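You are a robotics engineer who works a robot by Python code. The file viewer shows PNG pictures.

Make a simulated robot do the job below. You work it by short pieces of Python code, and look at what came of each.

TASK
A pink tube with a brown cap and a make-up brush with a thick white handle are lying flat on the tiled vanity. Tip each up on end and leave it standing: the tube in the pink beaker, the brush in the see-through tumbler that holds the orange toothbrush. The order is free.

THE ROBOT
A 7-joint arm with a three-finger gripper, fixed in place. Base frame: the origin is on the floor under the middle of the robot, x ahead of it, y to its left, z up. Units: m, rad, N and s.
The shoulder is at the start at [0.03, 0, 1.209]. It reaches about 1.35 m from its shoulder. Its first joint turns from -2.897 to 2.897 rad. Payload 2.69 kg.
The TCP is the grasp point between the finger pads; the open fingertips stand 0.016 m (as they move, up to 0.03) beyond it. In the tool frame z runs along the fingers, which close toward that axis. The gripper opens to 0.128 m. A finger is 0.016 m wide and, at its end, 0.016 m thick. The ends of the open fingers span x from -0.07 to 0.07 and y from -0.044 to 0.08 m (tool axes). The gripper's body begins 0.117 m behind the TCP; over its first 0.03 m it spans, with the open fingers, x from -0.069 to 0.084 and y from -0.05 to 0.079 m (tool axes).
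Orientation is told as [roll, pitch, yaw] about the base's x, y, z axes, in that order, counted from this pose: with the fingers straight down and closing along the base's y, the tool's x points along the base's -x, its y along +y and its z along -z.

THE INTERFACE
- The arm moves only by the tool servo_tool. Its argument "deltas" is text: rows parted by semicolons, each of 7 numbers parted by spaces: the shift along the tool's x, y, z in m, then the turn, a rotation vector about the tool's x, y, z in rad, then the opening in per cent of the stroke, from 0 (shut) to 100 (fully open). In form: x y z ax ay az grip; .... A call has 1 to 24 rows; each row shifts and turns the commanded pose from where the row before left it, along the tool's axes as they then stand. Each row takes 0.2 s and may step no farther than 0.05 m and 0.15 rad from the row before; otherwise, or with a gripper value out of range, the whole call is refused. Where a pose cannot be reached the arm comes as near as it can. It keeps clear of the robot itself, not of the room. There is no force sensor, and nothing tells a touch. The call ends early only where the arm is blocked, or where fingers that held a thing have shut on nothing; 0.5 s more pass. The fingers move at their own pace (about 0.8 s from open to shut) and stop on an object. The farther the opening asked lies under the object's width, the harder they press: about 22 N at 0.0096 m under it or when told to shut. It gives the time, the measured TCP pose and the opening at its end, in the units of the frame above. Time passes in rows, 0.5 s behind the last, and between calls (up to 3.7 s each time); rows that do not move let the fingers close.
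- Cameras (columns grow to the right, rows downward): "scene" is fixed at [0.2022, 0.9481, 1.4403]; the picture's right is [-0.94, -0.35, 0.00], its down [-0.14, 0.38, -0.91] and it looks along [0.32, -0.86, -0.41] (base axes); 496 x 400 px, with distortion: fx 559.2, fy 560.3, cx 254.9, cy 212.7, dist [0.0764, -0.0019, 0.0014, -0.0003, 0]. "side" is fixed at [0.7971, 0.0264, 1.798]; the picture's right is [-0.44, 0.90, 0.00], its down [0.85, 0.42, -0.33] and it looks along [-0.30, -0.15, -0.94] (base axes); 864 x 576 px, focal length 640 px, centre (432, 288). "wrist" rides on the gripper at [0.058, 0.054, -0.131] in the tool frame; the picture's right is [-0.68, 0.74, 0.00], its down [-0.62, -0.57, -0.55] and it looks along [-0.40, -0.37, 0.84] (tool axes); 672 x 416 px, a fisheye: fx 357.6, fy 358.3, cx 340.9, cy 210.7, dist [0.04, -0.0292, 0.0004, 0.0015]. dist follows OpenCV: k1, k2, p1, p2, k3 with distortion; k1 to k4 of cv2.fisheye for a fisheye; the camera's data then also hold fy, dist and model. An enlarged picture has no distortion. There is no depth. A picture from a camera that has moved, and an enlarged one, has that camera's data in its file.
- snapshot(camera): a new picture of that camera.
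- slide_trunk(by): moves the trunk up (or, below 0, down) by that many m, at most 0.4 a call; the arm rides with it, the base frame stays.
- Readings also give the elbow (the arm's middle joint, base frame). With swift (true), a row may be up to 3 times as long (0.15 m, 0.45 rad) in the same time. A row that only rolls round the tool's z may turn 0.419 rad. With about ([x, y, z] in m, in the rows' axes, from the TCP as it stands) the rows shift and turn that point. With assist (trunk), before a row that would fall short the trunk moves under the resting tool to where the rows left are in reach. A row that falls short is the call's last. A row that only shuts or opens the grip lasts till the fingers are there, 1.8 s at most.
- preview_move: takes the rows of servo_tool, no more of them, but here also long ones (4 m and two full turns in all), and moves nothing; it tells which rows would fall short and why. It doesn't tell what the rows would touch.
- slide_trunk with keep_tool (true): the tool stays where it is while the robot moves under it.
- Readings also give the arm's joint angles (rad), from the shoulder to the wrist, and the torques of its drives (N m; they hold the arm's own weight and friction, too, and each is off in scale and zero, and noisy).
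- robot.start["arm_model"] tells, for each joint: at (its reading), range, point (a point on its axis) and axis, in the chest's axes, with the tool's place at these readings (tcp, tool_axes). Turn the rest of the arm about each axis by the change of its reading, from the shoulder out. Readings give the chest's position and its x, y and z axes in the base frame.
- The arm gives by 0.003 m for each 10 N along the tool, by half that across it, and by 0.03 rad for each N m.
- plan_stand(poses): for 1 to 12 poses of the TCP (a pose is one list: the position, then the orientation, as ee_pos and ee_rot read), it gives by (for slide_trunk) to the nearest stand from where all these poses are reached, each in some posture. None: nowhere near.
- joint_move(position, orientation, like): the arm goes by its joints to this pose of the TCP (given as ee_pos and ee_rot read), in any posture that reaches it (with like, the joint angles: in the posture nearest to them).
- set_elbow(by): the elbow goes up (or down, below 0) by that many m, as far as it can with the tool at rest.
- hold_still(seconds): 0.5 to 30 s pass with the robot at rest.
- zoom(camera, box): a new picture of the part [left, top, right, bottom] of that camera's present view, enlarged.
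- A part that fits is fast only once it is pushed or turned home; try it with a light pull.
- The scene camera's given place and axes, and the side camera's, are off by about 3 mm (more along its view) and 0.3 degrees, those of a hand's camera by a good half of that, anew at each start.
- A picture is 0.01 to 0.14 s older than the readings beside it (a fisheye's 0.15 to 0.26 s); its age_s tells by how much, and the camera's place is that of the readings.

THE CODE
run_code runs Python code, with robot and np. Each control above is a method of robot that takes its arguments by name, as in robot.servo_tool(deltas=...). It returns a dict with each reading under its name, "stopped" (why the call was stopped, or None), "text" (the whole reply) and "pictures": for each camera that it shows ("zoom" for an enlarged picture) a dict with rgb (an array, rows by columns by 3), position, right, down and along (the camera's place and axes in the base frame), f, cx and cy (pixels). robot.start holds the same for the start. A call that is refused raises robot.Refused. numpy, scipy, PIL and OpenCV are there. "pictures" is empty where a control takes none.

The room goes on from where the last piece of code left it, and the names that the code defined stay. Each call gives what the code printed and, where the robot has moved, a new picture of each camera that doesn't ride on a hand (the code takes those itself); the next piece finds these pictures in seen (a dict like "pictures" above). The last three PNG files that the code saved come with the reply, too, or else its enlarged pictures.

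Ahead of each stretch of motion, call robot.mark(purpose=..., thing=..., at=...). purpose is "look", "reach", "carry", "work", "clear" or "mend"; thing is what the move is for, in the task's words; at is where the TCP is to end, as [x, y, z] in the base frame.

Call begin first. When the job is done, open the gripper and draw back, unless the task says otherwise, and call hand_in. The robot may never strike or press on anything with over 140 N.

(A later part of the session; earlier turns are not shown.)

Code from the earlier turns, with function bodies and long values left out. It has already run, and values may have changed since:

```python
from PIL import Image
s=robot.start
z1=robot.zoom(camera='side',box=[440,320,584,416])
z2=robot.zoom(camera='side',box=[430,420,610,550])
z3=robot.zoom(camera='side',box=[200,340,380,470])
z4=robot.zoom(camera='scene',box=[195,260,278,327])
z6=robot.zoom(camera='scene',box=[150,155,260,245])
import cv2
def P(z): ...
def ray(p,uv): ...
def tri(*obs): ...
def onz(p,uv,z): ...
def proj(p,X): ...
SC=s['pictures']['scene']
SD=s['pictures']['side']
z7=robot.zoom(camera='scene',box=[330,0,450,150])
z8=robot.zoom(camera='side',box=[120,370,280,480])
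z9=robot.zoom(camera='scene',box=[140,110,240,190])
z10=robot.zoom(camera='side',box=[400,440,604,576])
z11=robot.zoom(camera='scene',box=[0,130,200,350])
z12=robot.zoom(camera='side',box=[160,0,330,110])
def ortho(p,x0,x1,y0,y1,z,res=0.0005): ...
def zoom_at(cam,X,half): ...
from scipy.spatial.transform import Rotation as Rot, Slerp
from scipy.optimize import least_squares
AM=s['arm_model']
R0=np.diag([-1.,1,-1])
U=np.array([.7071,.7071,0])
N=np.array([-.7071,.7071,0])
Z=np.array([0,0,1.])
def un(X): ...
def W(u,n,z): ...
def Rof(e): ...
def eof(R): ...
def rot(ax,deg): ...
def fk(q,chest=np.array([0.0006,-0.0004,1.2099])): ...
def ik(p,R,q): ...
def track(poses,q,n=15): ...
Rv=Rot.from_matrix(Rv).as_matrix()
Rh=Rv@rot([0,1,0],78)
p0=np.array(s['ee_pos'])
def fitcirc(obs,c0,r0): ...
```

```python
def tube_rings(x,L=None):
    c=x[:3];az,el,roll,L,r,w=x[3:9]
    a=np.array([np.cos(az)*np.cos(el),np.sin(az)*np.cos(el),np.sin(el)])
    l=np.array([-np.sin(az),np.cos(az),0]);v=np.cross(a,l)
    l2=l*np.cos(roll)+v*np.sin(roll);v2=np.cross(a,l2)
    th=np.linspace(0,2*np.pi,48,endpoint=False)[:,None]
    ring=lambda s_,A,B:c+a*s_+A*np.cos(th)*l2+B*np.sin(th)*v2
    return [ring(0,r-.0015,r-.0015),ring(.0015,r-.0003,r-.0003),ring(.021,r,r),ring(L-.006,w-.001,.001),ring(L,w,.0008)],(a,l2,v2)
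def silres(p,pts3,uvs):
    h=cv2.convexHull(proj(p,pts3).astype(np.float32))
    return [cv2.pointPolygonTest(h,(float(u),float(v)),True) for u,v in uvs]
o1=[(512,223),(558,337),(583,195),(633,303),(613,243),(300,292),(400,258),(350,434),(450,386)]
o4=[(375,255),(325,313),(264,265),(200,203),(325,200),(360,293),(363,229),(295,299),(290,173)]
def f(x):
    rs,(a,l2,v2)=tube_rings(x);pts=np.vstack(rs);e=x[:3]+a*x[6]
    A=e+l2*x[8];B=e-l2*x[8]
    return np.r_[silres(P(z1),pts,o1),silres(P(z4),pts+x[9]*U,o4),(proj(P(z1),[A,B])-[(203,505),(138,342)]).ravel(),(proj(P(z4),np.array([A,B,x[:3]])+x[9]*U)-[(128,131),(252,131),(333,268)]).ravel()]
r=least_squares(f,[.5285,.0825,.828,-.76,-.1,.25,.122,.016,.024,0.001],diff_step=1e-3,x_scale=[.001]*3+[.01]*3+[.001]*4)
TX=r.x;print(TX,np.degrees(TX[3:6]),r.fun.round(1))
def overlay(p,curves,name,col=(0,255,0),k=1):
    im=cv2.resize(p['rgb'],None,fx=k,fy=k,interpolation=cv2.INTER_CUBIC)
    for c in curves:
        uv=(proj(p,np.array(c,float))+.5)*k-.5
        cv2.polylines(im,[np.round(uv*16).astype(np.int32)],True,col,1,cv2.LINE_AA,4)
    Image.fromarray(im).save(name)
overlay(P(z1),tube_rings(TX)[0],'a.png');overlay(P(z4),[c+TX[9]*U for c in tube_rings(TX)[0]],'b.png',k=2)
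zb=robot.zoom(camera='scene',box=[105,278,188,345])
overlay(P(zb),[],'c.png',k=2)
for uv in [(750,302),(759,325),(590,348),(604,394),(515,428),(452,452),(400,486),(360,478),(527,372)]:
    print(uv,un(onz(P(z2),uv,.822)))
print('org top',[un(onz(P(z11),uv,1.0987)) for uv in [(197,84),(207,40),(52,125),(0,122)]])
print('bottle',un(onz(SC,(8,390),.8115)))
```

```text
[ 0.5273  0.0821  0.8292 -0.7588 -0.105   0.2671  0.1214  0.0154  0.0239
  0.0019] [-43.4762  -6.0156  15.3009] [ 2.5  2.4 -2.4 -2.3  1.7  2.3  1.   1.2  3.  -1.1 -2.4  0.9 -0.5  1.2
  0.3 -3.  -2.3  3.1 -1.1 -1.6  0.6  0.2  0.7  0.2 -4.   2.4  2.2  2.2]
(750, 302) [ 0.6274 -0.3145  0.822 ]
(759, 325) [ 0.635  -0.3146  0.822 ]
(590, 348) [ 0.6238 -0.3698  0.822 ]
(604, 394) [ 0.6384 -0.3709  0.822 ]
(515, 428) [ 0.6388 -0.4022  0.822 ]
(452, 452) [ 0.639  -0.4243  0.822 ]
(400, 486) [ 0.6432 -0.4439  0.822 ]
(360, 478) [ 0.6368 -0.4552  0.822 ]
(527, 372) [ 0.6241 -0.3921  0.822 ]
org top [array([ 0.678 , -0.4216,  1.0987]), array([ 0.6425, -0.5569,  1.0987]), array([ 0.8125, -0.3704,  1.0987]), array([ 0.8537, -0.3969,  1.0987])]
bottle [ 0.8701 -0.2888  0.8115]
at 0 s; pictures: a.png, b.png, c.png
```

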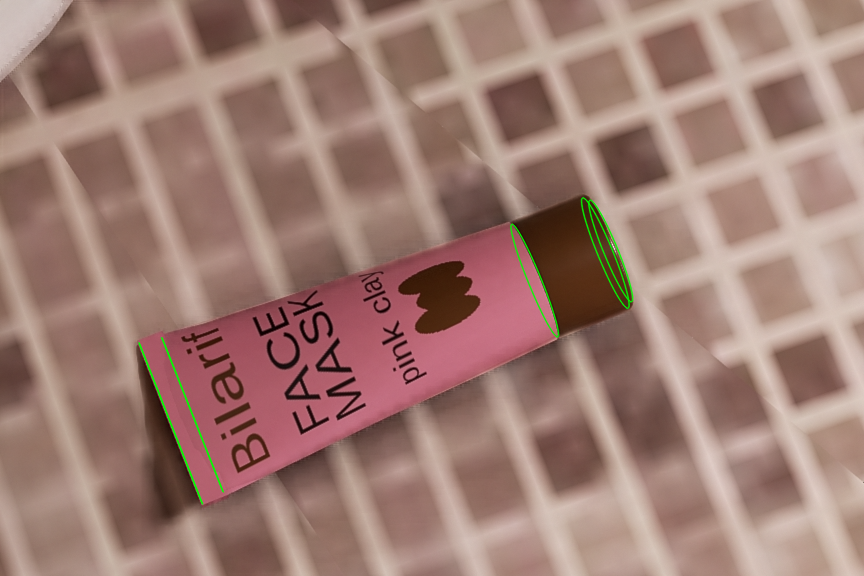

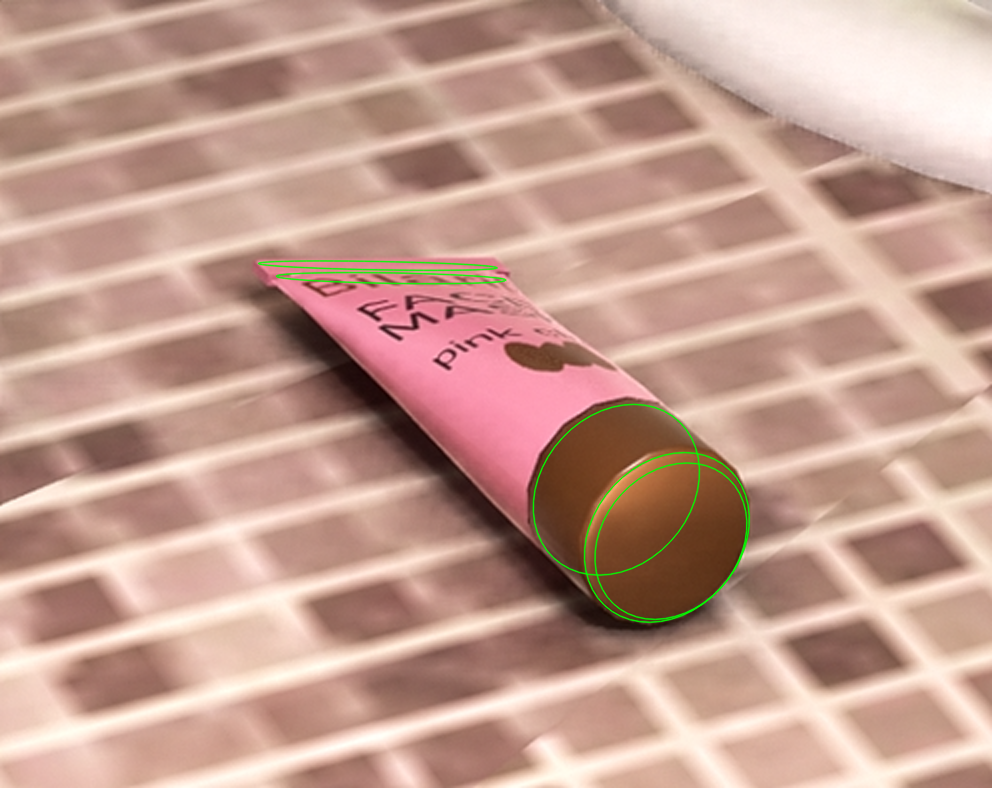

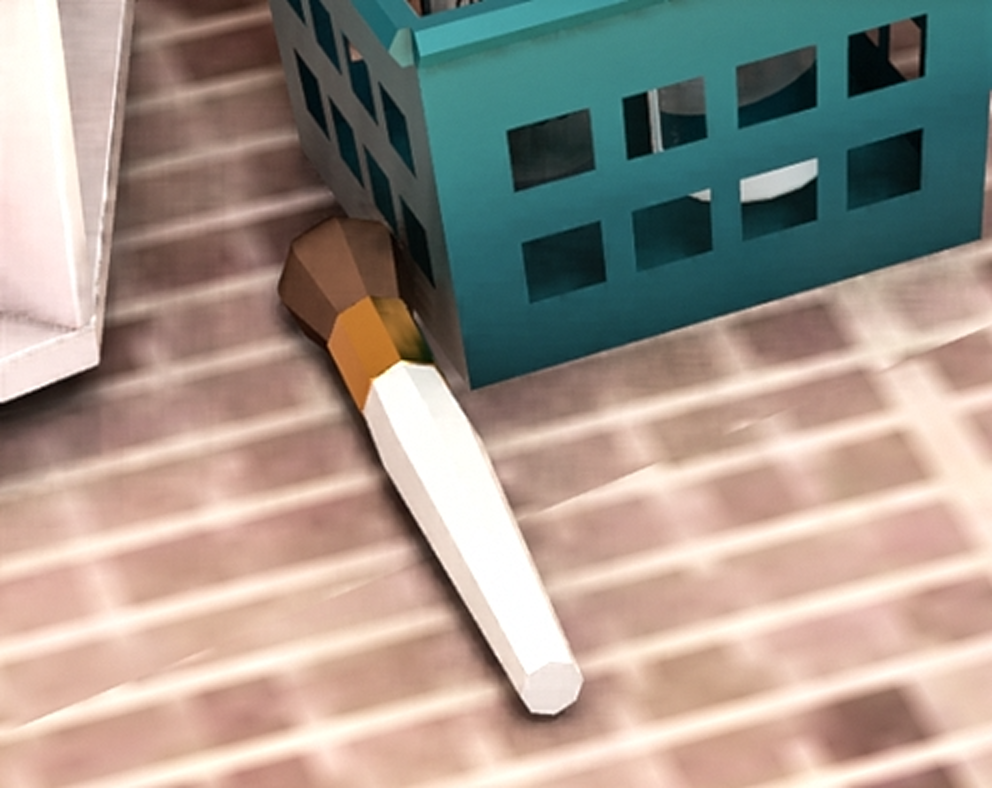

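```python
from math import comb
state={'p':np.array(s['ee_pos']),'R':Rof(s['ee_rot']),'g':100.,'last':s}
def bez(pts,t):
    n=len(pts)-1;return sum(comb(n,i)*t**i*(1-t)**(n-i)*np.array(pts[i],float) for i in range(n+1))
def ss(t,a=0,b=1):
    t=np.clip((t-a)/(b-a),0,1);return t*t*(3-2*t)
def lin(t,a=0,b=1): return float(np.clip((t-a)/(b-a),0,1))
def slerp(Ra,Rb,t): return Ra@Rot.from_rotvec(Rot.from_matrix(Ra.T@Rb).as_rotvec()*t).as_matrix()
def sample(fn,v=0.045,w=0.14,acc=2,dec=3,n=None):
    ts=np.linspace(0,1,400);ps=[fn(t) for t in ts]
    c=np.r_[0,np.cumsum([max(np.linalg.norm(b[0]-a[0])/v,np.linalg.norm(Rot.from_matrix(a[1].T@b[1]).as_rotvec())/w,1e-9) for a,b in zip(ps[:-1],ps[1:])])]
    k=1
    while True:
        sp=np.array([min(1,(i+1)/(acc+1),(k-i)/(dec+1)) for i in range(k)])
        if (n is None and sp.sum()>=c[-1]) or k==n:break
        k+=1
    return [fn(t) for t in np.interp(np.cumsum(sp)/sp.sum()*c[-1],c,ts)]
def rows_of(poses):
    p,R=state['p'],state['R'];out=[]
    for q,Q,g in poses:
        out.append(' '.join('%.5f'%x for x in [*(R.T@(q-p)),*Rot.from_matrix(R.T@Q).as_rotvec()])+' %.2f'%g);p,R=q,Q
    return '; '.join(out)
def run(poses):
    r=robot.servo_tool(deltas=rows_of(poses));print(r['text'])
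    state.update(p=np.array(r['ee_pos']),R=Rof(r['ee_rot']),g=poses[-1][2],last=r,cmd=poses[-1])
    print('err',state['p']-poses[-1][0],Rot.from_matrix(poses[-1][1].T@state['R']).as_rotvec())
    return r
_,(ta,tl,tv)=tube_rings(TX)
az=np.radians(-39.5);gx=np.array([np.cos(az),np.sin(az),0]);Rg1=np.stack([gx,np.cross(-Z,gx),-Z],1)
cen=TX[:3]+ta*0.074
pg1=cen-Rg1[:,1]*0.0092;pg1[2]=0.844
pre1=pg1+[0,0,0.042]
pa,Ra=state['p'].copy(),state['R'].copy()
fn=lambda t:(bez([pa,pa+[.06,.2,0],pre1+[0,0,.13],pre1],t),slerp(Ra,Rg1,lin(t,0,.85)),100+(64-100)*ss(t,.2,.7))
ps=sample(fn);print(len(ps),pg1)
pv=robot.preview_move(deltas=rows_of(ps));print(pv['text'])
```

```text
22 [0.5865 0.0385 0.844 ]
every row is in reach
at 0 s; pictures: scene, side
```

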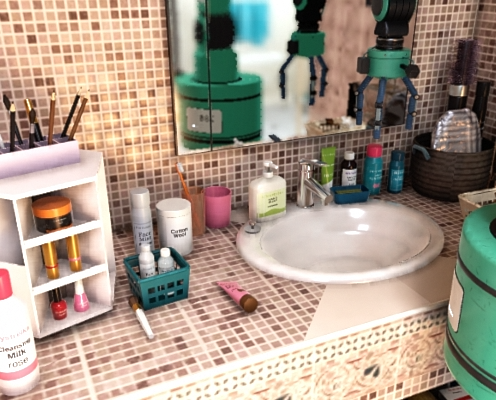

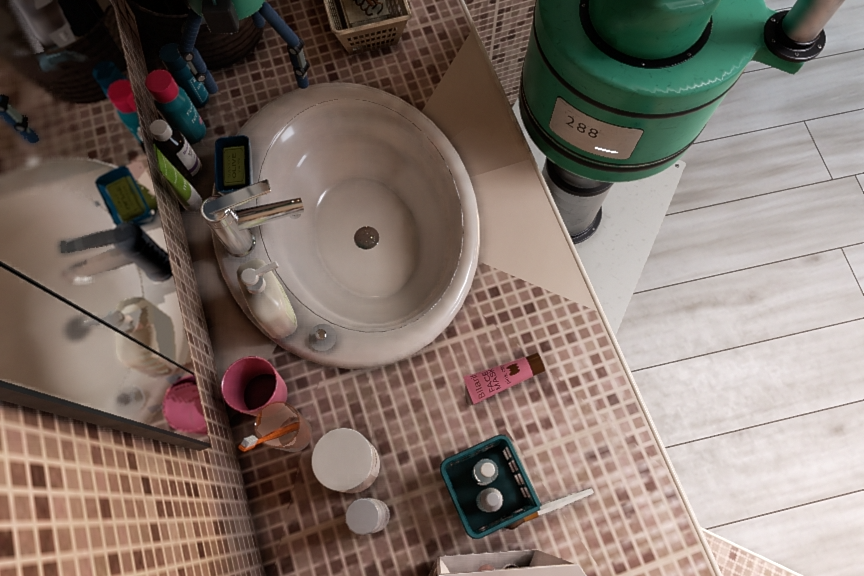

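```python
zs1=robot.zoom(camera='side',box=[200,250,360,357])
zs2=robot.zoom(camera='scene',box=[225,150,335,240])
zs3=robot.zoom(camera='scene',box=[150,158,250,240])
zs4=robot.zoom(camera='side',box=[205,350,349,460])
overlay(P(zs1),[],'a.png');overlay(P(zs2),[],'b.png',k=2);overlay(P(zs3),[],'c.png',k=2)
```

```text
at 0 s; pictures: a.png, b.png, c.png
```

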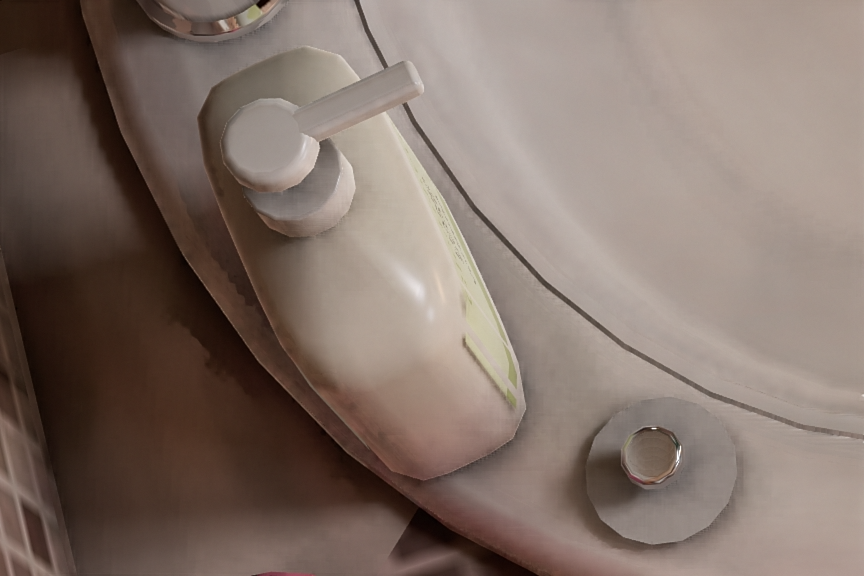

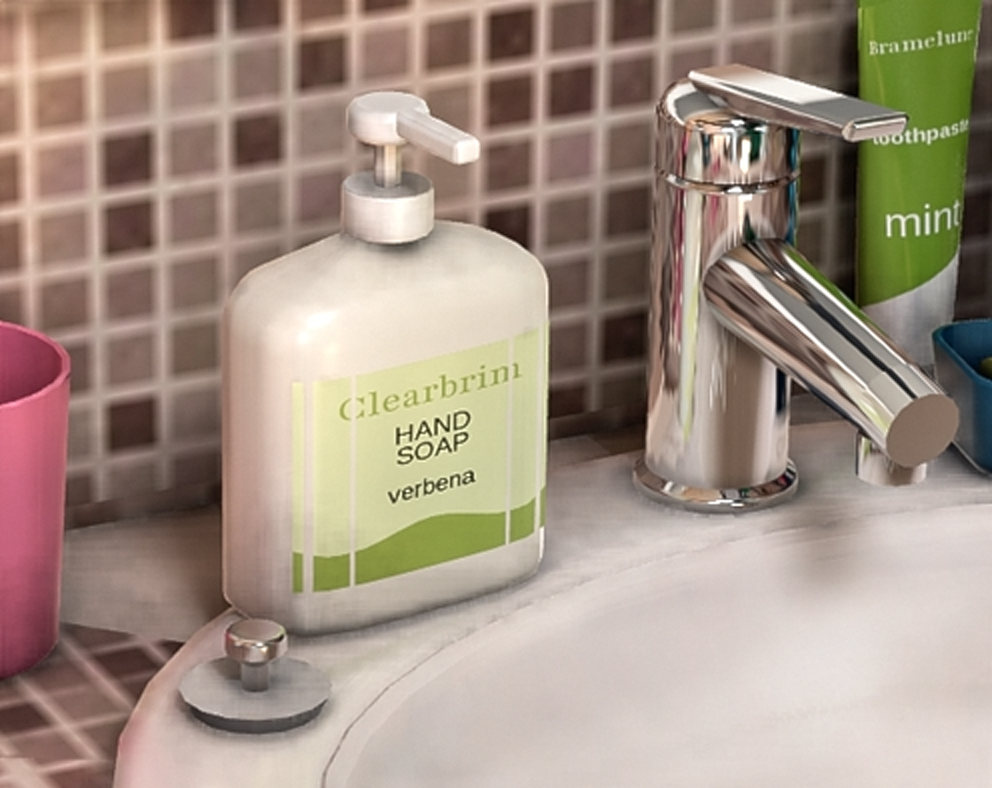

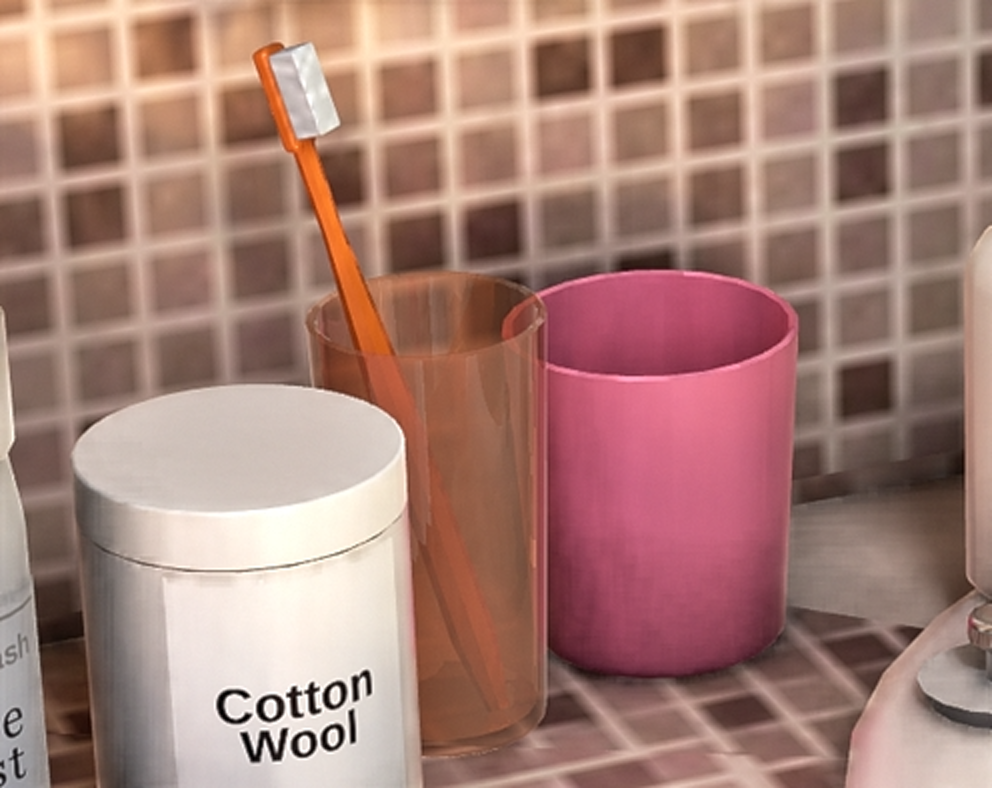

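```python
h=lambda uv:(uv[0]/2,uv[1]/2)
print('pump',un(tri((P(zs1),(263,138)),(P(zs2),h((388,101))))[0]),'nozzle',un(tri((P(zs1),(415,77)),(P(zs2),h((466,148))))[0]),'base corner',un(tri((P(zs1),(515,437)),(P(zs2),h((275,630))))[0]),'label top',un(tri((P(zs1),(466,342)),(P(zs2),h((296,383))))[0]))
print('tb foot',onz(P(zs3),h((503,715)),.817),'tb neck',tri((P(z3),(278,460)),(P(zs3),h((303,148)))))
BK=np.array([.7591,-.2797,.8994]);TB=np.array([.7907,-.209,.9241]);ZC=.8115
TBA=np.array([.8369,-.2162,.9888]);TBB=np.array([.7685,-.2055,.817])
def sd_cyl(X,c,r,z1):
    d=np.stack([np.linalg.norm(X[:,:2]-np.array(c)[:2],axis=1)-r,X[:,2]-z1],1);return np.minimum(d.max(1),0)+np.linalg.norm(np.maximum(d,0),axis=1)
def sd_cup(X,c,r,rb,t=.003):
    rr=rb+(r-rb)*np.clip((X[:,2]-ZC)/(c[2]-ZC),0,1)
    d=np.stack([np.abs(np.linalg.norm(X[:,:2]-c[:2],axis=1)-(rr-t/2))-t/2,X[:,2]-c[2]],1);return np.minimum(d.max(1),0)+np.linalg.norm(np.maximum(d,0),axis=1)
def sd_seg(X,a,b,r):
    t=np.clip((X-a)@(b-a)/((b-a)@(b-a)),0,1);return np.linalg.norm(X-a-t[:,None]*(b-a),axis=1)-r
def sd_prism(X,poly,z0,z1):
    poly=np.array(poly)[:,:2];Y=X[:,:2];ds=[];sg=[]
    for a,b in zip(poly,np.roll(poly,-1,0)):
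        ds.append(sd_seg(Y,a,b,0));sg.append((b-a)[0]*(Y-a)[:,1]-(b-a)[1]*(Y-a)[:,0]>0)
    sg=np.array(sg);d2=np.min(ds,0)*np.where(sg.all(0)|(~sg).all(0),-1,1)
    d=np.stack([d2,np.maximum(X[:,2]-z1,z0-X[:,2])],1);return np.minimum(d.max(1),0)+np.linalg.norm(np.maximum(d,0),axis=1)
OBS={'beaker':lambda X:sd_cup(X,BK,.040,.036),'tumbler':lambda X:sd_cup(X,TB,.0315,.028),
 'toothbrush':lambda X:np.minimum(sd_seg(X,TBA,TBB,.0055),sd_seg(X,TBA+[-.009,0,0],TBA+[-.017,0,-.02],.008)),
 'cotton':lambda X:sd_cyl(X,[.7928,-.1069],.044,.929),'mist':lambda X:sd_cyl(X,[.84,-.0452],.026,.979),
 'soap':lambda X:np.minimum(np.minimum(sd_prism(X,[W(.168,-.661,0),W(.266,-.661,0),W(.266,-.706,0),W(.168,-.706,0)],0,.938),sd_cyl(X,W(.217,-.683,0),.015,.981)),sd_seg(X,W(.217,-.683,.975),W(.217,-.64,.975),.006)),
 'plug':lambda X:sd_cyl(X,[.6435,-.2386],.022,.853),'wall':lambda X:X@N+.796,
 'mirror':lambda X:sd_prism(X,[W(.427,-.7775,0),W(.427,-.8,0),W(-.5,-.8,0),W(-.5,-.7775,0)],.995,2),
 'basket':lambda X:np.minimum(sd_prism(X,[(.7278,.157),(.6623,.0746),(.7394,.0081),(.8049,.0905)],0,.886),np.minimum(sd_cyl(X,[.7492,.0915],.018,.927),sd_cyl(X,[.7178,.0707],.018,.914))),
 'organiser':lambda X:sd_prism(X,[W(.677,-.4216,0),W(.641,-.5569,0),W(.74,-.68,0),W(.9,-.62,0),W(.92,-.44,0),W(.8125,-.3704,0)],0,1.1)}
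def ext(r): return .016+np.sqrt(.06**2-(r-.0335)**2)-np.sqrt(.06**2-(.072-.0335)**2)
def hand(op):
    r=op/2+.008;e=ext(r);S=[]
    for a in np.radians([90,210,330]):
        d=np.array([np.cos(a),np.sin(a),0]);t=np.cross(Z,d)
        for z in np.arange(.008,.08,.004):S.append([*(d*r+Z*(e-z)),.008 if z<.036 else .009])
        for b in np.arange(0,6.28,.785):S.append([*(d*r+.006*(d*np.cos(b)+t*np.sin(b))+Z*(e-.002)),.002])
        for z in np.arange(.022,.08,.004):S.append([*(d*(r+.007)+Z*(e-z)),.005])
        for z in (.038,.079):
            for k in (-.005,0,.005):S.append([*(d*(r+.008)+t*k+Z*(e-z)),.0078])
        for k in np.linspace(0,1,10):S.append([*((d*r+Z*(e-.079))*(1-k)+k*(d*.0335-Z*.117)),.0095])
    for b in np.arange(0,6.28,.2):
        d=np.array([np.cos(b),np.sin(b),0])
        for z in (-.122,-.135,-.15,-.165,-.18):S.append([*(d*.046+Z*z),.005])
    S+=[[.058,.054,-.142,.03],[.058,.054,-.165,.028],[-.052,-.03,-.14,.02],[0,0,-.2,.036],[0,0,-.23,.048],[0,0,-.28,.065]]
    return np.array(S)
def clear(p,R,S,names=None):
    X=S[:,:3]@R.T+p
    return {k:float((f(X)-S[:,3]).min()) for k,f in OBS.items() if names is None or k in names}
def show(d): return {k:round(v*1000,1) for k,v in d.items() if v<.03}
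def drawhand(p,pos,R,S,name,k=2):
    im=cv2.resize(p['rgb'],None,fx=k,fy=k,interpolation=cv2.INTER_CUBIC);X=S[:,:3]@R.T+pos
    for uv,x,r_ in zip(proj(p,X),X,S[:,3]):
        cv2.circle(im,tuple(int(a*k) for a in uv),int(k*r_*p['f']/((x-p['position'])@p['along'])),(255,255,0),1)
    Image.fromarray(im).save(name)
drawhand(P(z7),p0+[0,.004,-.001],R0,hand(.128),'a.png')
def tubeS(pg,Rg,TX):
    rs,(a,_,_)=tube_rings(TX);pts=[rs[1][::4]]+[(rs[2]*(1-k)+rs[4]*k)[::4] for k in np.linspace(0,1,20)]
    pts=(np.vstack(pts)-pg)@Rg;return np.c_[pts,np.zeros(len(pts))],(TX[:3]-pg)@Rg,a@Rg
TS,tcap,tax=tubeS(pg1,Rg1,TX);print(tcap,tax)
from scipy.optimize import minimize
def pose_ins(x,tip,c):
    R=rot(Z,x[3])@Rv@rot([0,1,0],90-x[4])@rot(Z,x[5]);return c+W(x[0],x[1],x[2])/1000-R@tip,R
HS=np.vstack([hand(.056),hand(.07)])
for pitch in (0,6,12,18):
  for roll in (0,6):
    def con(y):
        p,R=pose_ins([*y,pitch,roll],tcap,BK);nm=['beaker','tumbler','soap','plug','mirror','toothbrush']
        return 1000*np.r_[np.array(list(clear(p,R,HS,nm).values()))-.004,clear(p,R,TS,['beaker'])['beaker']-.003]
    r=minimize(lambda y:y[2]+.005*y[3]**2,[0,0,-15,5],constraints={'type':'ineq','fun':con},method='SLSQP',options={'eps':.05})
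    p,R=pose_ins([*r.x,pitch,roll],tcap,BK);print(pitch,roll,r.x.round(1),un(R@tax),show(clear(p,R,HS)))
```

```text
pump [ 0.2166 -0.6845  0.98  ] nozzle [ 0.2118 -0.6443  0.9778] base corner [ 0.2631 -0.6623  0.8295] label top [ 0.2588 -0.6583  0.9085]
tb foot [ 0.7712 -0.1999  0.817 ] tb neck (array([ 0.8249, -0.2102,  0.9651]), [0.0011, 0.0011])
[-0.0734  0.0041  0.0148] [0.9921 0.069  0.1048]
0 0 [ -7.2  -6.5 -21.1  -0. ] [-0.069  -0.1048  0.9921] {'beaker': 4.0, 'tumbler': 7.9, 'soap': 13.1, 'mirror': 22.0}
0 6 [ -4.1  -7.5 -24.   -0. ] [-0.1723 -0.1047  0.9795] {'beaker': 4.0, 'tumbler': 8.5, 'soap': 7.4, 'mirror': 21.0}
6 0 [ -9.5  -8.5 -25.5  -0. ] [-0.0691 -0.2079  0.9757] {'beaker': 4.0, 'tumbler': 11.8, 'soap': 11.9, 'wall': 26.3, 'mirror': 9.9}
6 6 [ -4.6  -9.1 -28.4  -0. ] [-0.1723 -0.2066  0.9631] {'beaker': 4.0, 'tumbler': 10.7, 'soap': 7.1, 'wall': 25.6, 'mirror': 9.8}
12 0 [-10.   -3.6 -29.   -0. ] [-0.069  -0.3088  0.9486] {'beaker': 4.0, 'tumbler': 11.9, 'soap': 12.7, 'wall': 19.4, 'mirror': 11.6}
12 6 [ -5.8  -2.9 -31.7  -0.2] [-0.1734 -0.3055  0.9363] {'beaker': 4.0, 'tumbler': 11.2, 'soap': 6.6, 'wall': 19.8, 'mirror': 12.5}
18 0 [-11.3   2.3 -30.9   1. ] [-0.0622 -0.4073  0.9112] {'beaker': 4.0, 'tumbler': 12.7, 'soap': 13.2, 'wall': 14.3, 'mirror': 15.8}
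18 6 [ -5.9   2.9 -32.5  -0. ] [-0.1724 -0.4023  0.8991] {'beaker': 4.0, 'tumbler': 10.8, 'soap': 8.2, 'wall': 13.9, 'mirror': 15.3}
at 0 s; pictures: a.png
```

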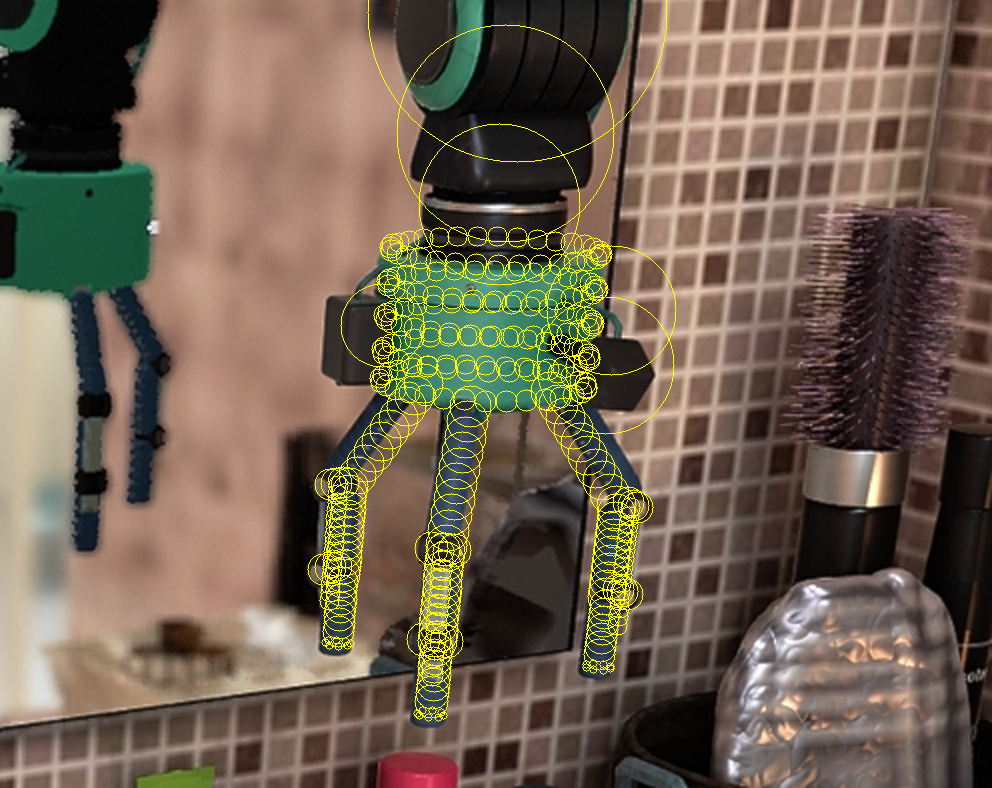

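```python
gy=np.array([np.cos(TX[3]),np.sin(TX[3]),0]);RgP=np.stack([np.cross(gy,-Z),gy,-Z],1)
rP=(0.0200+.008)/.866
sP=0.1214+.008-1.5*rP+.002
pgP=TX[:3]+ta*(sP+.5*rP);pgP[2]=.8435
print(rP,sP)
TSP,tcapP,taxP=tubeS(pgP,RgP,TX)
def pose_insP(x,tip,c):
    R=rot(Z,x[3])@Rv@rot([0,1,0],90-x[4])@rot(Z,x[5]-90);return c+W(x[0],x[1],x[2])/1000-R@tip,R
HSP=np.vstack([hand(2*rP-.016),hand(2*rP-.016+.014)])
for pitch in (0,6,12):
  for roll in (-10,0,10):
   for yaw in (0,10,20):
    def con(y):
        p,R=pose_insP([*y,yaw,pitch,roll],tcapP,BK);nm=['beaker','tumbler','soap','plug','mirror','toothbrush']
        return 1000*np.r_[np.array(list(clear(p,R,HSP,nm).values()))-.004,clear(p,R,TSP,['beaker'])['beaker']-.003,.02-np.hypot(y[0],y[1])/1000]
    r=minimize(lambda y:y[2],[0,0,-30],constraints={'type':'ineq','fun':con},method='SLSQP',options={'eps':.05})
    p,R=pose_insP([*r.x,yaw,pitch,roll],tcapP,BK);print(pitch,roll,yaw,r.x.round(1),un(R@taxP).round(2),show(clear(p,R,HSP)))
```

```text
0.03233256351039261 0.08290115473441106
0 -10 0 [  7.4   4.7 -33.5] [ 0.17 -0.1   0.98] {'beaker': 29.8, 'tumbler': 4.0, 'toothbrush': 15.5}
0 -10 10 [ 11.2  -1.3 -33.5] [ 0.19 -0.07  0.98] {'beaker': 30.0, 'tumbler': 4.0, 'toothbrush': 14.0, 'mirror': 29.1}
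0 -10 20 [-14.2   9.2 -39. ] [ 0.2  -0.04  0.98] {'beaker': 19.7, 'tumbler': 4.0, 'soap': 4.0}
0 0 0 [-13.9  -0.9 -59.5] [-0.   -0.1   0.99] {'beaker': 4.0, 'tumbler': 4.0, 'soap': 7.8, 'mirror': 28.8}
0 0 10 [ -6.1  15.1 -65.4] [ 0.02 -0.1   0.99] {'beaker': 4.0, 'tumbler': 4.0, 'soap': 5.3}
0 0 20 [  1.4   1.5 -42.9] [ 0.04 -0.1   0.99] {'beaker': 20.1, 'tumbler': 4.0, 'soap': 4.0, 'mirror': 27.8}
0 10 0 [ -2.4   2.9 -64.6] [-0.17 -0.1   0.98] {'beaker': 4.0, 'tumbler': 6.5, 'soap': 6.2, 'plug': 28.0}
0 10 10 [  5.6  -1.  -55.6] [-0.15 -0.13  0.98] {'beaker': 4.0, 'tumbler': 4.0, 'soap': 4.0, 'mirror': 24.2}
0 10 20 [ 12.8  20.2 -51.1] [-0.13 -0.16  0.98] {'beaker': 6.7, 'tumbler': 2.9, 'soap': 3.1}
6 -10 0 [  7.5   6.9 -34.8] [ 0.17 -0.21  0.96] {'beaker': 29.4, 'tumbler': 4.0, 'toothbrush': 13.0, 'mirror': 19.7}
6 -10 10 [-25.6 -13.1 -44.4] [ 0.21 -0.17  0.96] {'beaker': 16.5, 'tumbler': 8.7, 'soap': 3.8, 'wall': 20.0, 'mirror': 4.0}
6 -10 20 [  0.    0.  -28.3] [ 0.23 -0.14  0.96] {'tumbler': 4.0, 'toothbrush': 24.4, 'soap': 21.0, 'wall': 29.8, 'mirror': 21.1}
6 0 0 [-13.8   7.  -61.4] [-0.   -0.21  0.98] {'beaker': 4.0, 'tumbler': 4.0, 'soap': 7.9, 'mirror': 24.4}
6 0 10 [ -8.8  -6.  -52.3] [ 0.04 -0.21  0.98] {'beaker': 13.4, 'tumbler': 4.0, 'soap': 4.0, 'wall': 25.0, 'mirror': 8.9}
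6 0 20 [ -1.7   2.8 -44.7] [ 0.07 -0.2   0.98] {'beaker': 20.1, 'tumbler': 4.0, 'soap': 4.0, 'wall': 28.2, 'mirror': 15.8}
6 10 0 [ -3.2  12.9 -64.2] [-0.17 -0.21  0.96] {'beaker': 4.0, 'tumbler': 7.2, 'soap': 5.4}
6 10 10 [  4.2   4.6 -57.5] [-0.13 -0.23  0.96] {'beaker': 4.0, 'tumbler': 4.0, 'soap': 4.0, 'mirror': 18.6}
6 10 20 [ 14.3   1.3 -44.3] [-0.09 -0.25  0.96] {'beaker': 12.6, 'tumbler': 4.0, 'soap': 4.0, 'wall': 22.9, 'mirror': 6.6}
12 -10 0 [  4.   15.  -33.9] [ 0.17 -0.31  0.94] {'beaker': 28.3, 'tumbler': 4.0, 'toothbrush': 16.7, 'mirror': 13.3}
12 -10 10 [  6.5   3.7 -33.9] [ 0.22 -0.27  0.94] {'beaker': 29.3, 'tumbler': 4.0, 'toothbrush': 15.8, 'wall': 25.0, 'mirror': 6.5}
12 -10 20 [  8.2  -1.5 -32.8] [ 0.27 -0.23  0.94] {'beaker': 29.8, 'tumbler': 4.0, 'toothbrush': 15.4, 'soap': 24.2, 'wall': 20.1, 'mirror': 6.5}
12 0 0 [-13.   11.1 -58.3] [-0.   -0.31  0.95] {'beaker': 8.6, 'tumbler': 4.0, 'soap': 8.7, 'wall': 27.5, 'mirror': 17.4}
12 0 10 [-10.4   1.4 -54.6] [ 0.05 -0.3   0.95] {'beaker': 12.1, 'tumbler': 4.0, 'soap': 4.0, 'wall': 18.1, 'mirror': 10.5}
12 0 20 [ -5.7  -3.8 -50. ] [ 0.11 -0.29  0.95] {'beaker': 16.3, 'tumbler': 4.0, 'soap': 4.0, 'wall': 13.9, 'mirror': 5.5}
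12 10 0 [ -2.6  17.  -61.6] [-0.17 -0.31  0.94] {'beaker': 4.0, 'tumbler': 7.1, 'soap': 6.0, 'mirror': 25.6}
12 10 10 [  2.8   7.3 -58.2] [-0.12 -0.33  0.94] {'beaker': 4.0, 'tumbler': 5.0, 'soap': 4.0, 'wall': 20.3, 'mirror': 16.4}
12 10 20 [  8.6  16.2 -48.9] [-0.06 -0.35  0.94] {'beaker': 9.6, 'tumbler': 4.0, 'soap': 4.0, 'wall': 26.3, 'mirror': 11.7}
at 0 s; pictures: none, as the robot has not moved
```

```python
pI,RI=pose_insP([-8,1,-62,0,0,5],tcapP,BK)
qg=track([(p0,R0),(pgP,RgP)],s['joint angles'])
def inplane(p,R,deg):
    d=np.array([p[0]-.0305,p[1],0]);return rot(np.cross(d,Z),deg)@R
m1=pgP+[.03,-.03,.13];Rm1=inplane(m1,RgP,45)
hov=pI+[0,0,.08]
pb=np.array([.715,.185,.90])
m2=np.array([.66,-.05,1.03]);Rm2=inplane(m2,rot(Z,45)@Rv,45)
chain=[(pgP,RgP),(m1,Rm1),(hov,RI),(pI,RI),(pI+N*.09,RI),(m2,Rm2),(pb,Rv)]
track(chain,qg,n=40)
pv=robot.preview_move(deltas=rows_of([(p,R,50) for p,R in chain]));print(pv['text'])
print(show(clear(hov,RI,HSP)),show(clear(hov,RI,TSP)))
```

```text
[0.5988 0.0143 0.8435] [-0.03  0.24  0.82  1.68 -0.    0.4   2.36]
[ 0.6288 -0.0157  0.9735] [ 0.03 -1.01  1.88  1.47 -0.44  0.    2.74]
[ 0.7366 -0.2806  1.0155] [ 0.16 -2.48  3.13  1.35 -2.09  0.74  3.89]
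[ 0.7366 -0.2806  0.9355] [ 0.16 -2.47  3.25  1.33 -2.19  0.8   4.03]
[ 0.6729 -0.217   0.9355] [ 0.04 -2.29  3.02  1.48 -2.15  0.94  4.06]
[ 0.66 -0.05  1.03] [ 0.08 -1.92  2.51  1.26 -0.    0.52  3.06]
[0.715 0.185 0.9  ] [-0.26 -3.04  3.88  0.64  0.    1.67  4.19]
would fall short: row 7 (row 7: joint 5 at its end (1 is at the shoulder); short by 0.057 m and 0.227 rad; another posture of the arm reaches the last pose; with assist the robot looks for a place from which the rows are in reach)
{'mirror': 28.3} {'beaker': 22.8, 'mirror': 24.9}
at 0 s; pictures: scene, side
```

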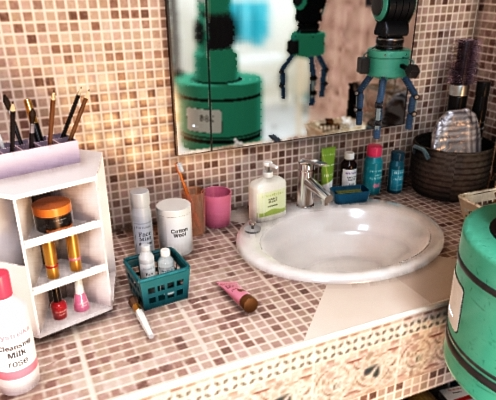

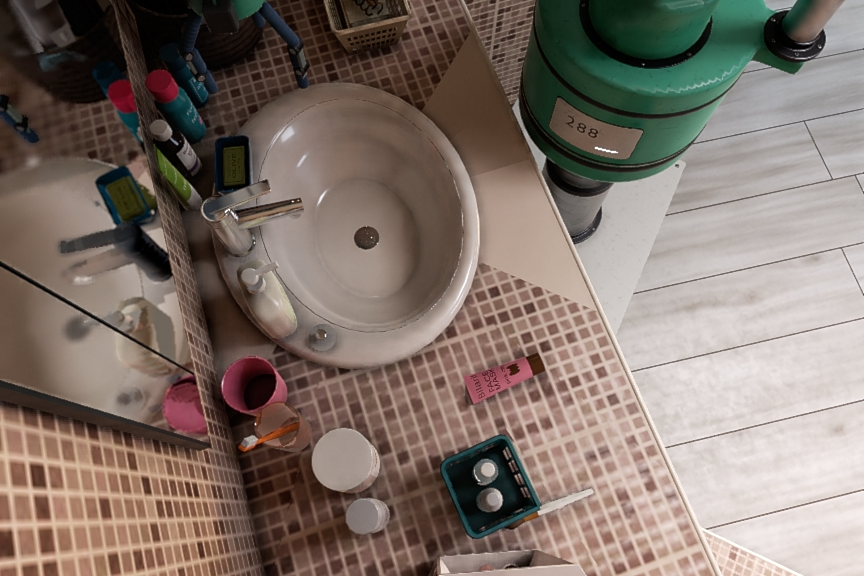

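```python
def plane_axes(p,zt):
    w=p-.28*zt;d=np.array([w[0]-.0305,w[1]+.0004,0]);d/=np.linalg.norm(d);return d,np.cross(Z,d)
def from_bgr(p,b,g,r_):
    zt=-Z
    for _ in range(25):
        d,l=plane_axes(p,zt);B=np.stack([d,-l,-Z],1)
        R=B@rot([0,1,0],b)@rot([1,0,0],g)@rot(Z,r_);zt=R[:,2]
    return R
def to_bgr(p,R):
    d,l=plane_axes(p,R[:,2]);B=np.stack([d,-l,-Z],1);return Rot.from_matrix(B.T@R).as_euler('YXZ',degrees=True)
pc=pI+N*.09
print(to_bgr(pgP,RgP),to_bgr(hov,RI),to_bgr(pc,RI),to_bgr(pb,Rv))
a0=to_bgr(pc,RI);a1=to_bgr(pb,Rv)
def back(t):
    p=bez([pc,pc+[-.06,.1,.08],pb+[-.06,0,.14],pb],t)
    return p,from_bgr(p,a0[0]+(a1[0]-a0[0])*lin(t,0,.85),a0[1]*(1-ss(t,0,.45)),a0[2]+(a1[2]-a0[2])*lin(t,0,.85))
chain=[(pgP,RgP),(m1,Rm1),(hov,RI),(pI,RI),(pc,RI)]+[back(t) for t in np.linspace(0,1,13)[1:]]
pv=robot.preview_move(deltas=rows_of([(p,R,50) for p,R in chain]));print(pv['text'])
```

```text
[  0.       0.     -45.0431] [ 90.     -35.8058 -85.    ] [ 90.     -42.6037 -85.    ] [ 0.      0.     60.1552]
would fall short: row 13, 14, 15, 16, 17 (row 13: the arm can't take that pose from this posture; short by 0.025 m and 0.157 rad; another posture of the arm reaches the last pose; with assist the robot looks for a place from which the rows are in reach)
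at 0 s; pictures: scene, side
```

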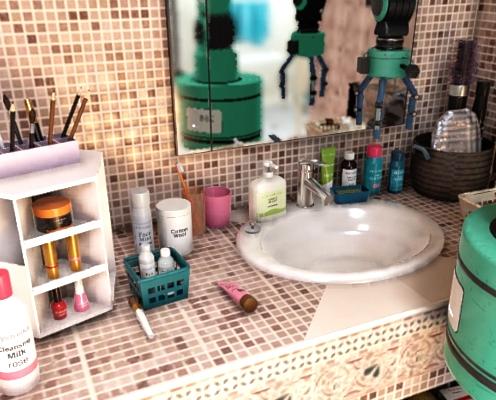

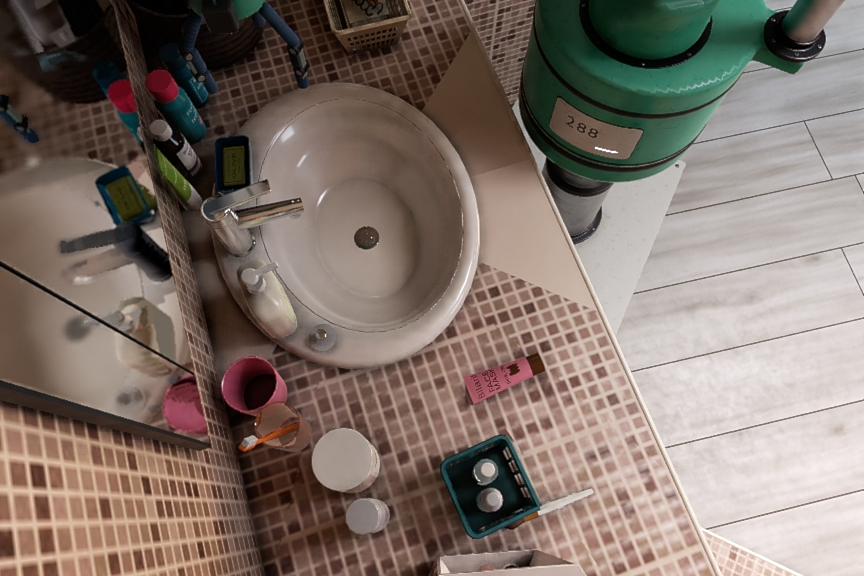

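```python
RgQ=RgP@rot(Z,120)
print(RgQ@np.array([np.cos(np.radians(330)),np.sin(np.radians(330)),0]),gy,eof(RgQ))
RIQ=RI@rot(Z,120)
print(show(clear(pI,RIQ,HSP)),show(clear(pgP,RgQ,hand(.078))))
chain=[(pgP,RgQ),(pgP+[0,0,.05],RgQ),(hov,RIQ),(pI,RIQ),(pc,RIQ),(pb,Rv),(pb-[0,0,.06],Rv),(pb,Rv),(np.array([.77,-.2,1.03]),Rh),(np.array([.77,-.2,.96]),Rh)]
pv=robot.preview_move(deltas=rows_of([(p,R,50) for p,R in chain]));print(pv['text'])
pre1=pgP+[0,0,0.036]
fn=lambda t:(bez([pa,pa+[.06,.2,0],pre1+[0,0,.14],pre1],t),slerp(Ra,RgQ,lin(t,0,.85)),100+(58-100)*ss(t,.2,.7))
ps=sample(fn);print(len(ps),[round(min(clear(p,R,hand(g*.00128)).values()),3) for p,R,g in ps])
```

```text
[ 0.7257 -0.6881  0.    ] [ 0.7257 -0.6881  0.    ] [0.     0.     1.8592]
{'beaker': 4.2, 'tumbler': 4.9, 'soap': 7.0} {}
every row is in reach
18 [0.11, 0.124, 0.145, 0.135, 0.11, 0.104, 0.117, 0.128, 0.124, 0.136, 0.155, 0.145, 0.114, 0.088, 0.068, 0.052, 0.042, 0.04]
at 0 s; pictures: scene, side
```

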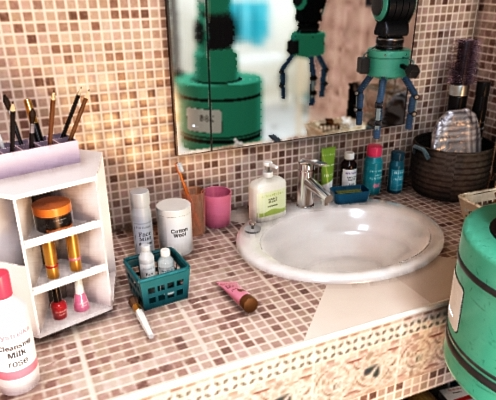

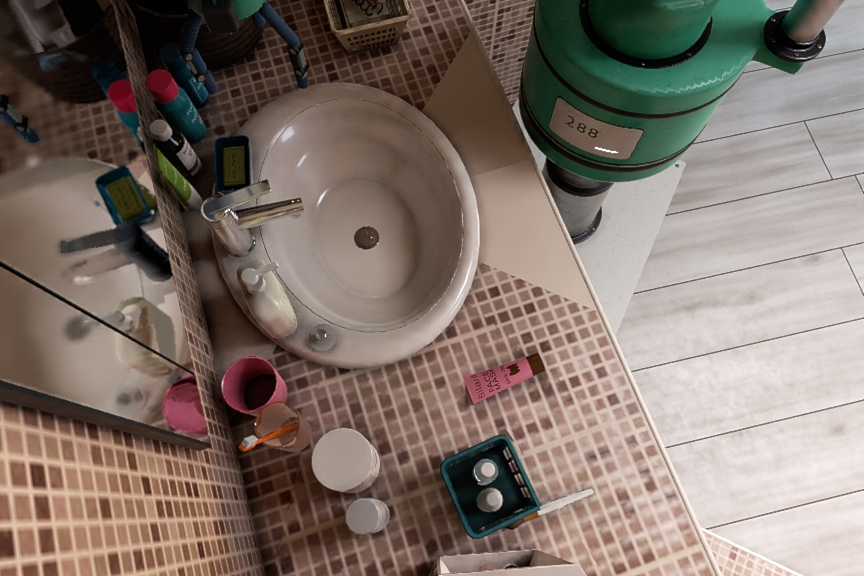

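```python
robot.mark(purpose='reach',thing='pink tube with a brown cap',at=[float(x) for x in pgP])
r=run(ps)
w1=robot.snapshot(camera='wrist')['pictures']['wrist']
c1=zoom_at('scene',pgP+[0,0,.005],48)
c2=zoom_at('side',pgP,72)
overlay(w1,tube_rings(TX)[0],'a.png',k=2);overlay(c1,[],'b.png',k=2);overlay(c2,[],'c.png')
```

```text
time: 4.1
ee_pos: [0.5969, 0.0138, 0.8809]
ee_rot: [0.0, 0.002, 1.862]
opening: 0.0749
joint angles: [-0.026, 0.19, 0.78, 1.717, -0.002, 0.454, -1.833]
joint torques: [-1.98, -28.9, -25.14, -17.08, -0.31, -0.24, -0.55]
elbow: [0.3315, 0.0082, 1.6009]
joints allow a turn about the tool's z of: [4.712, -1.047]
trunk travel left (down, up): [-0.156, 0.194]
chest position: [0.0006, -0.0002, 1.2099]
chest axes: [[1.0, 0.0001, -0.0001], [-0.0001, 1.0, -0.0001], [0.0001, 0.0001, 1.0]]
err [-0.0019 -0.0005  0.0014] [ 0.      0.002  -0.0028]
at 4 s; pictures: scene, side, a.png, b.png, c.png
```

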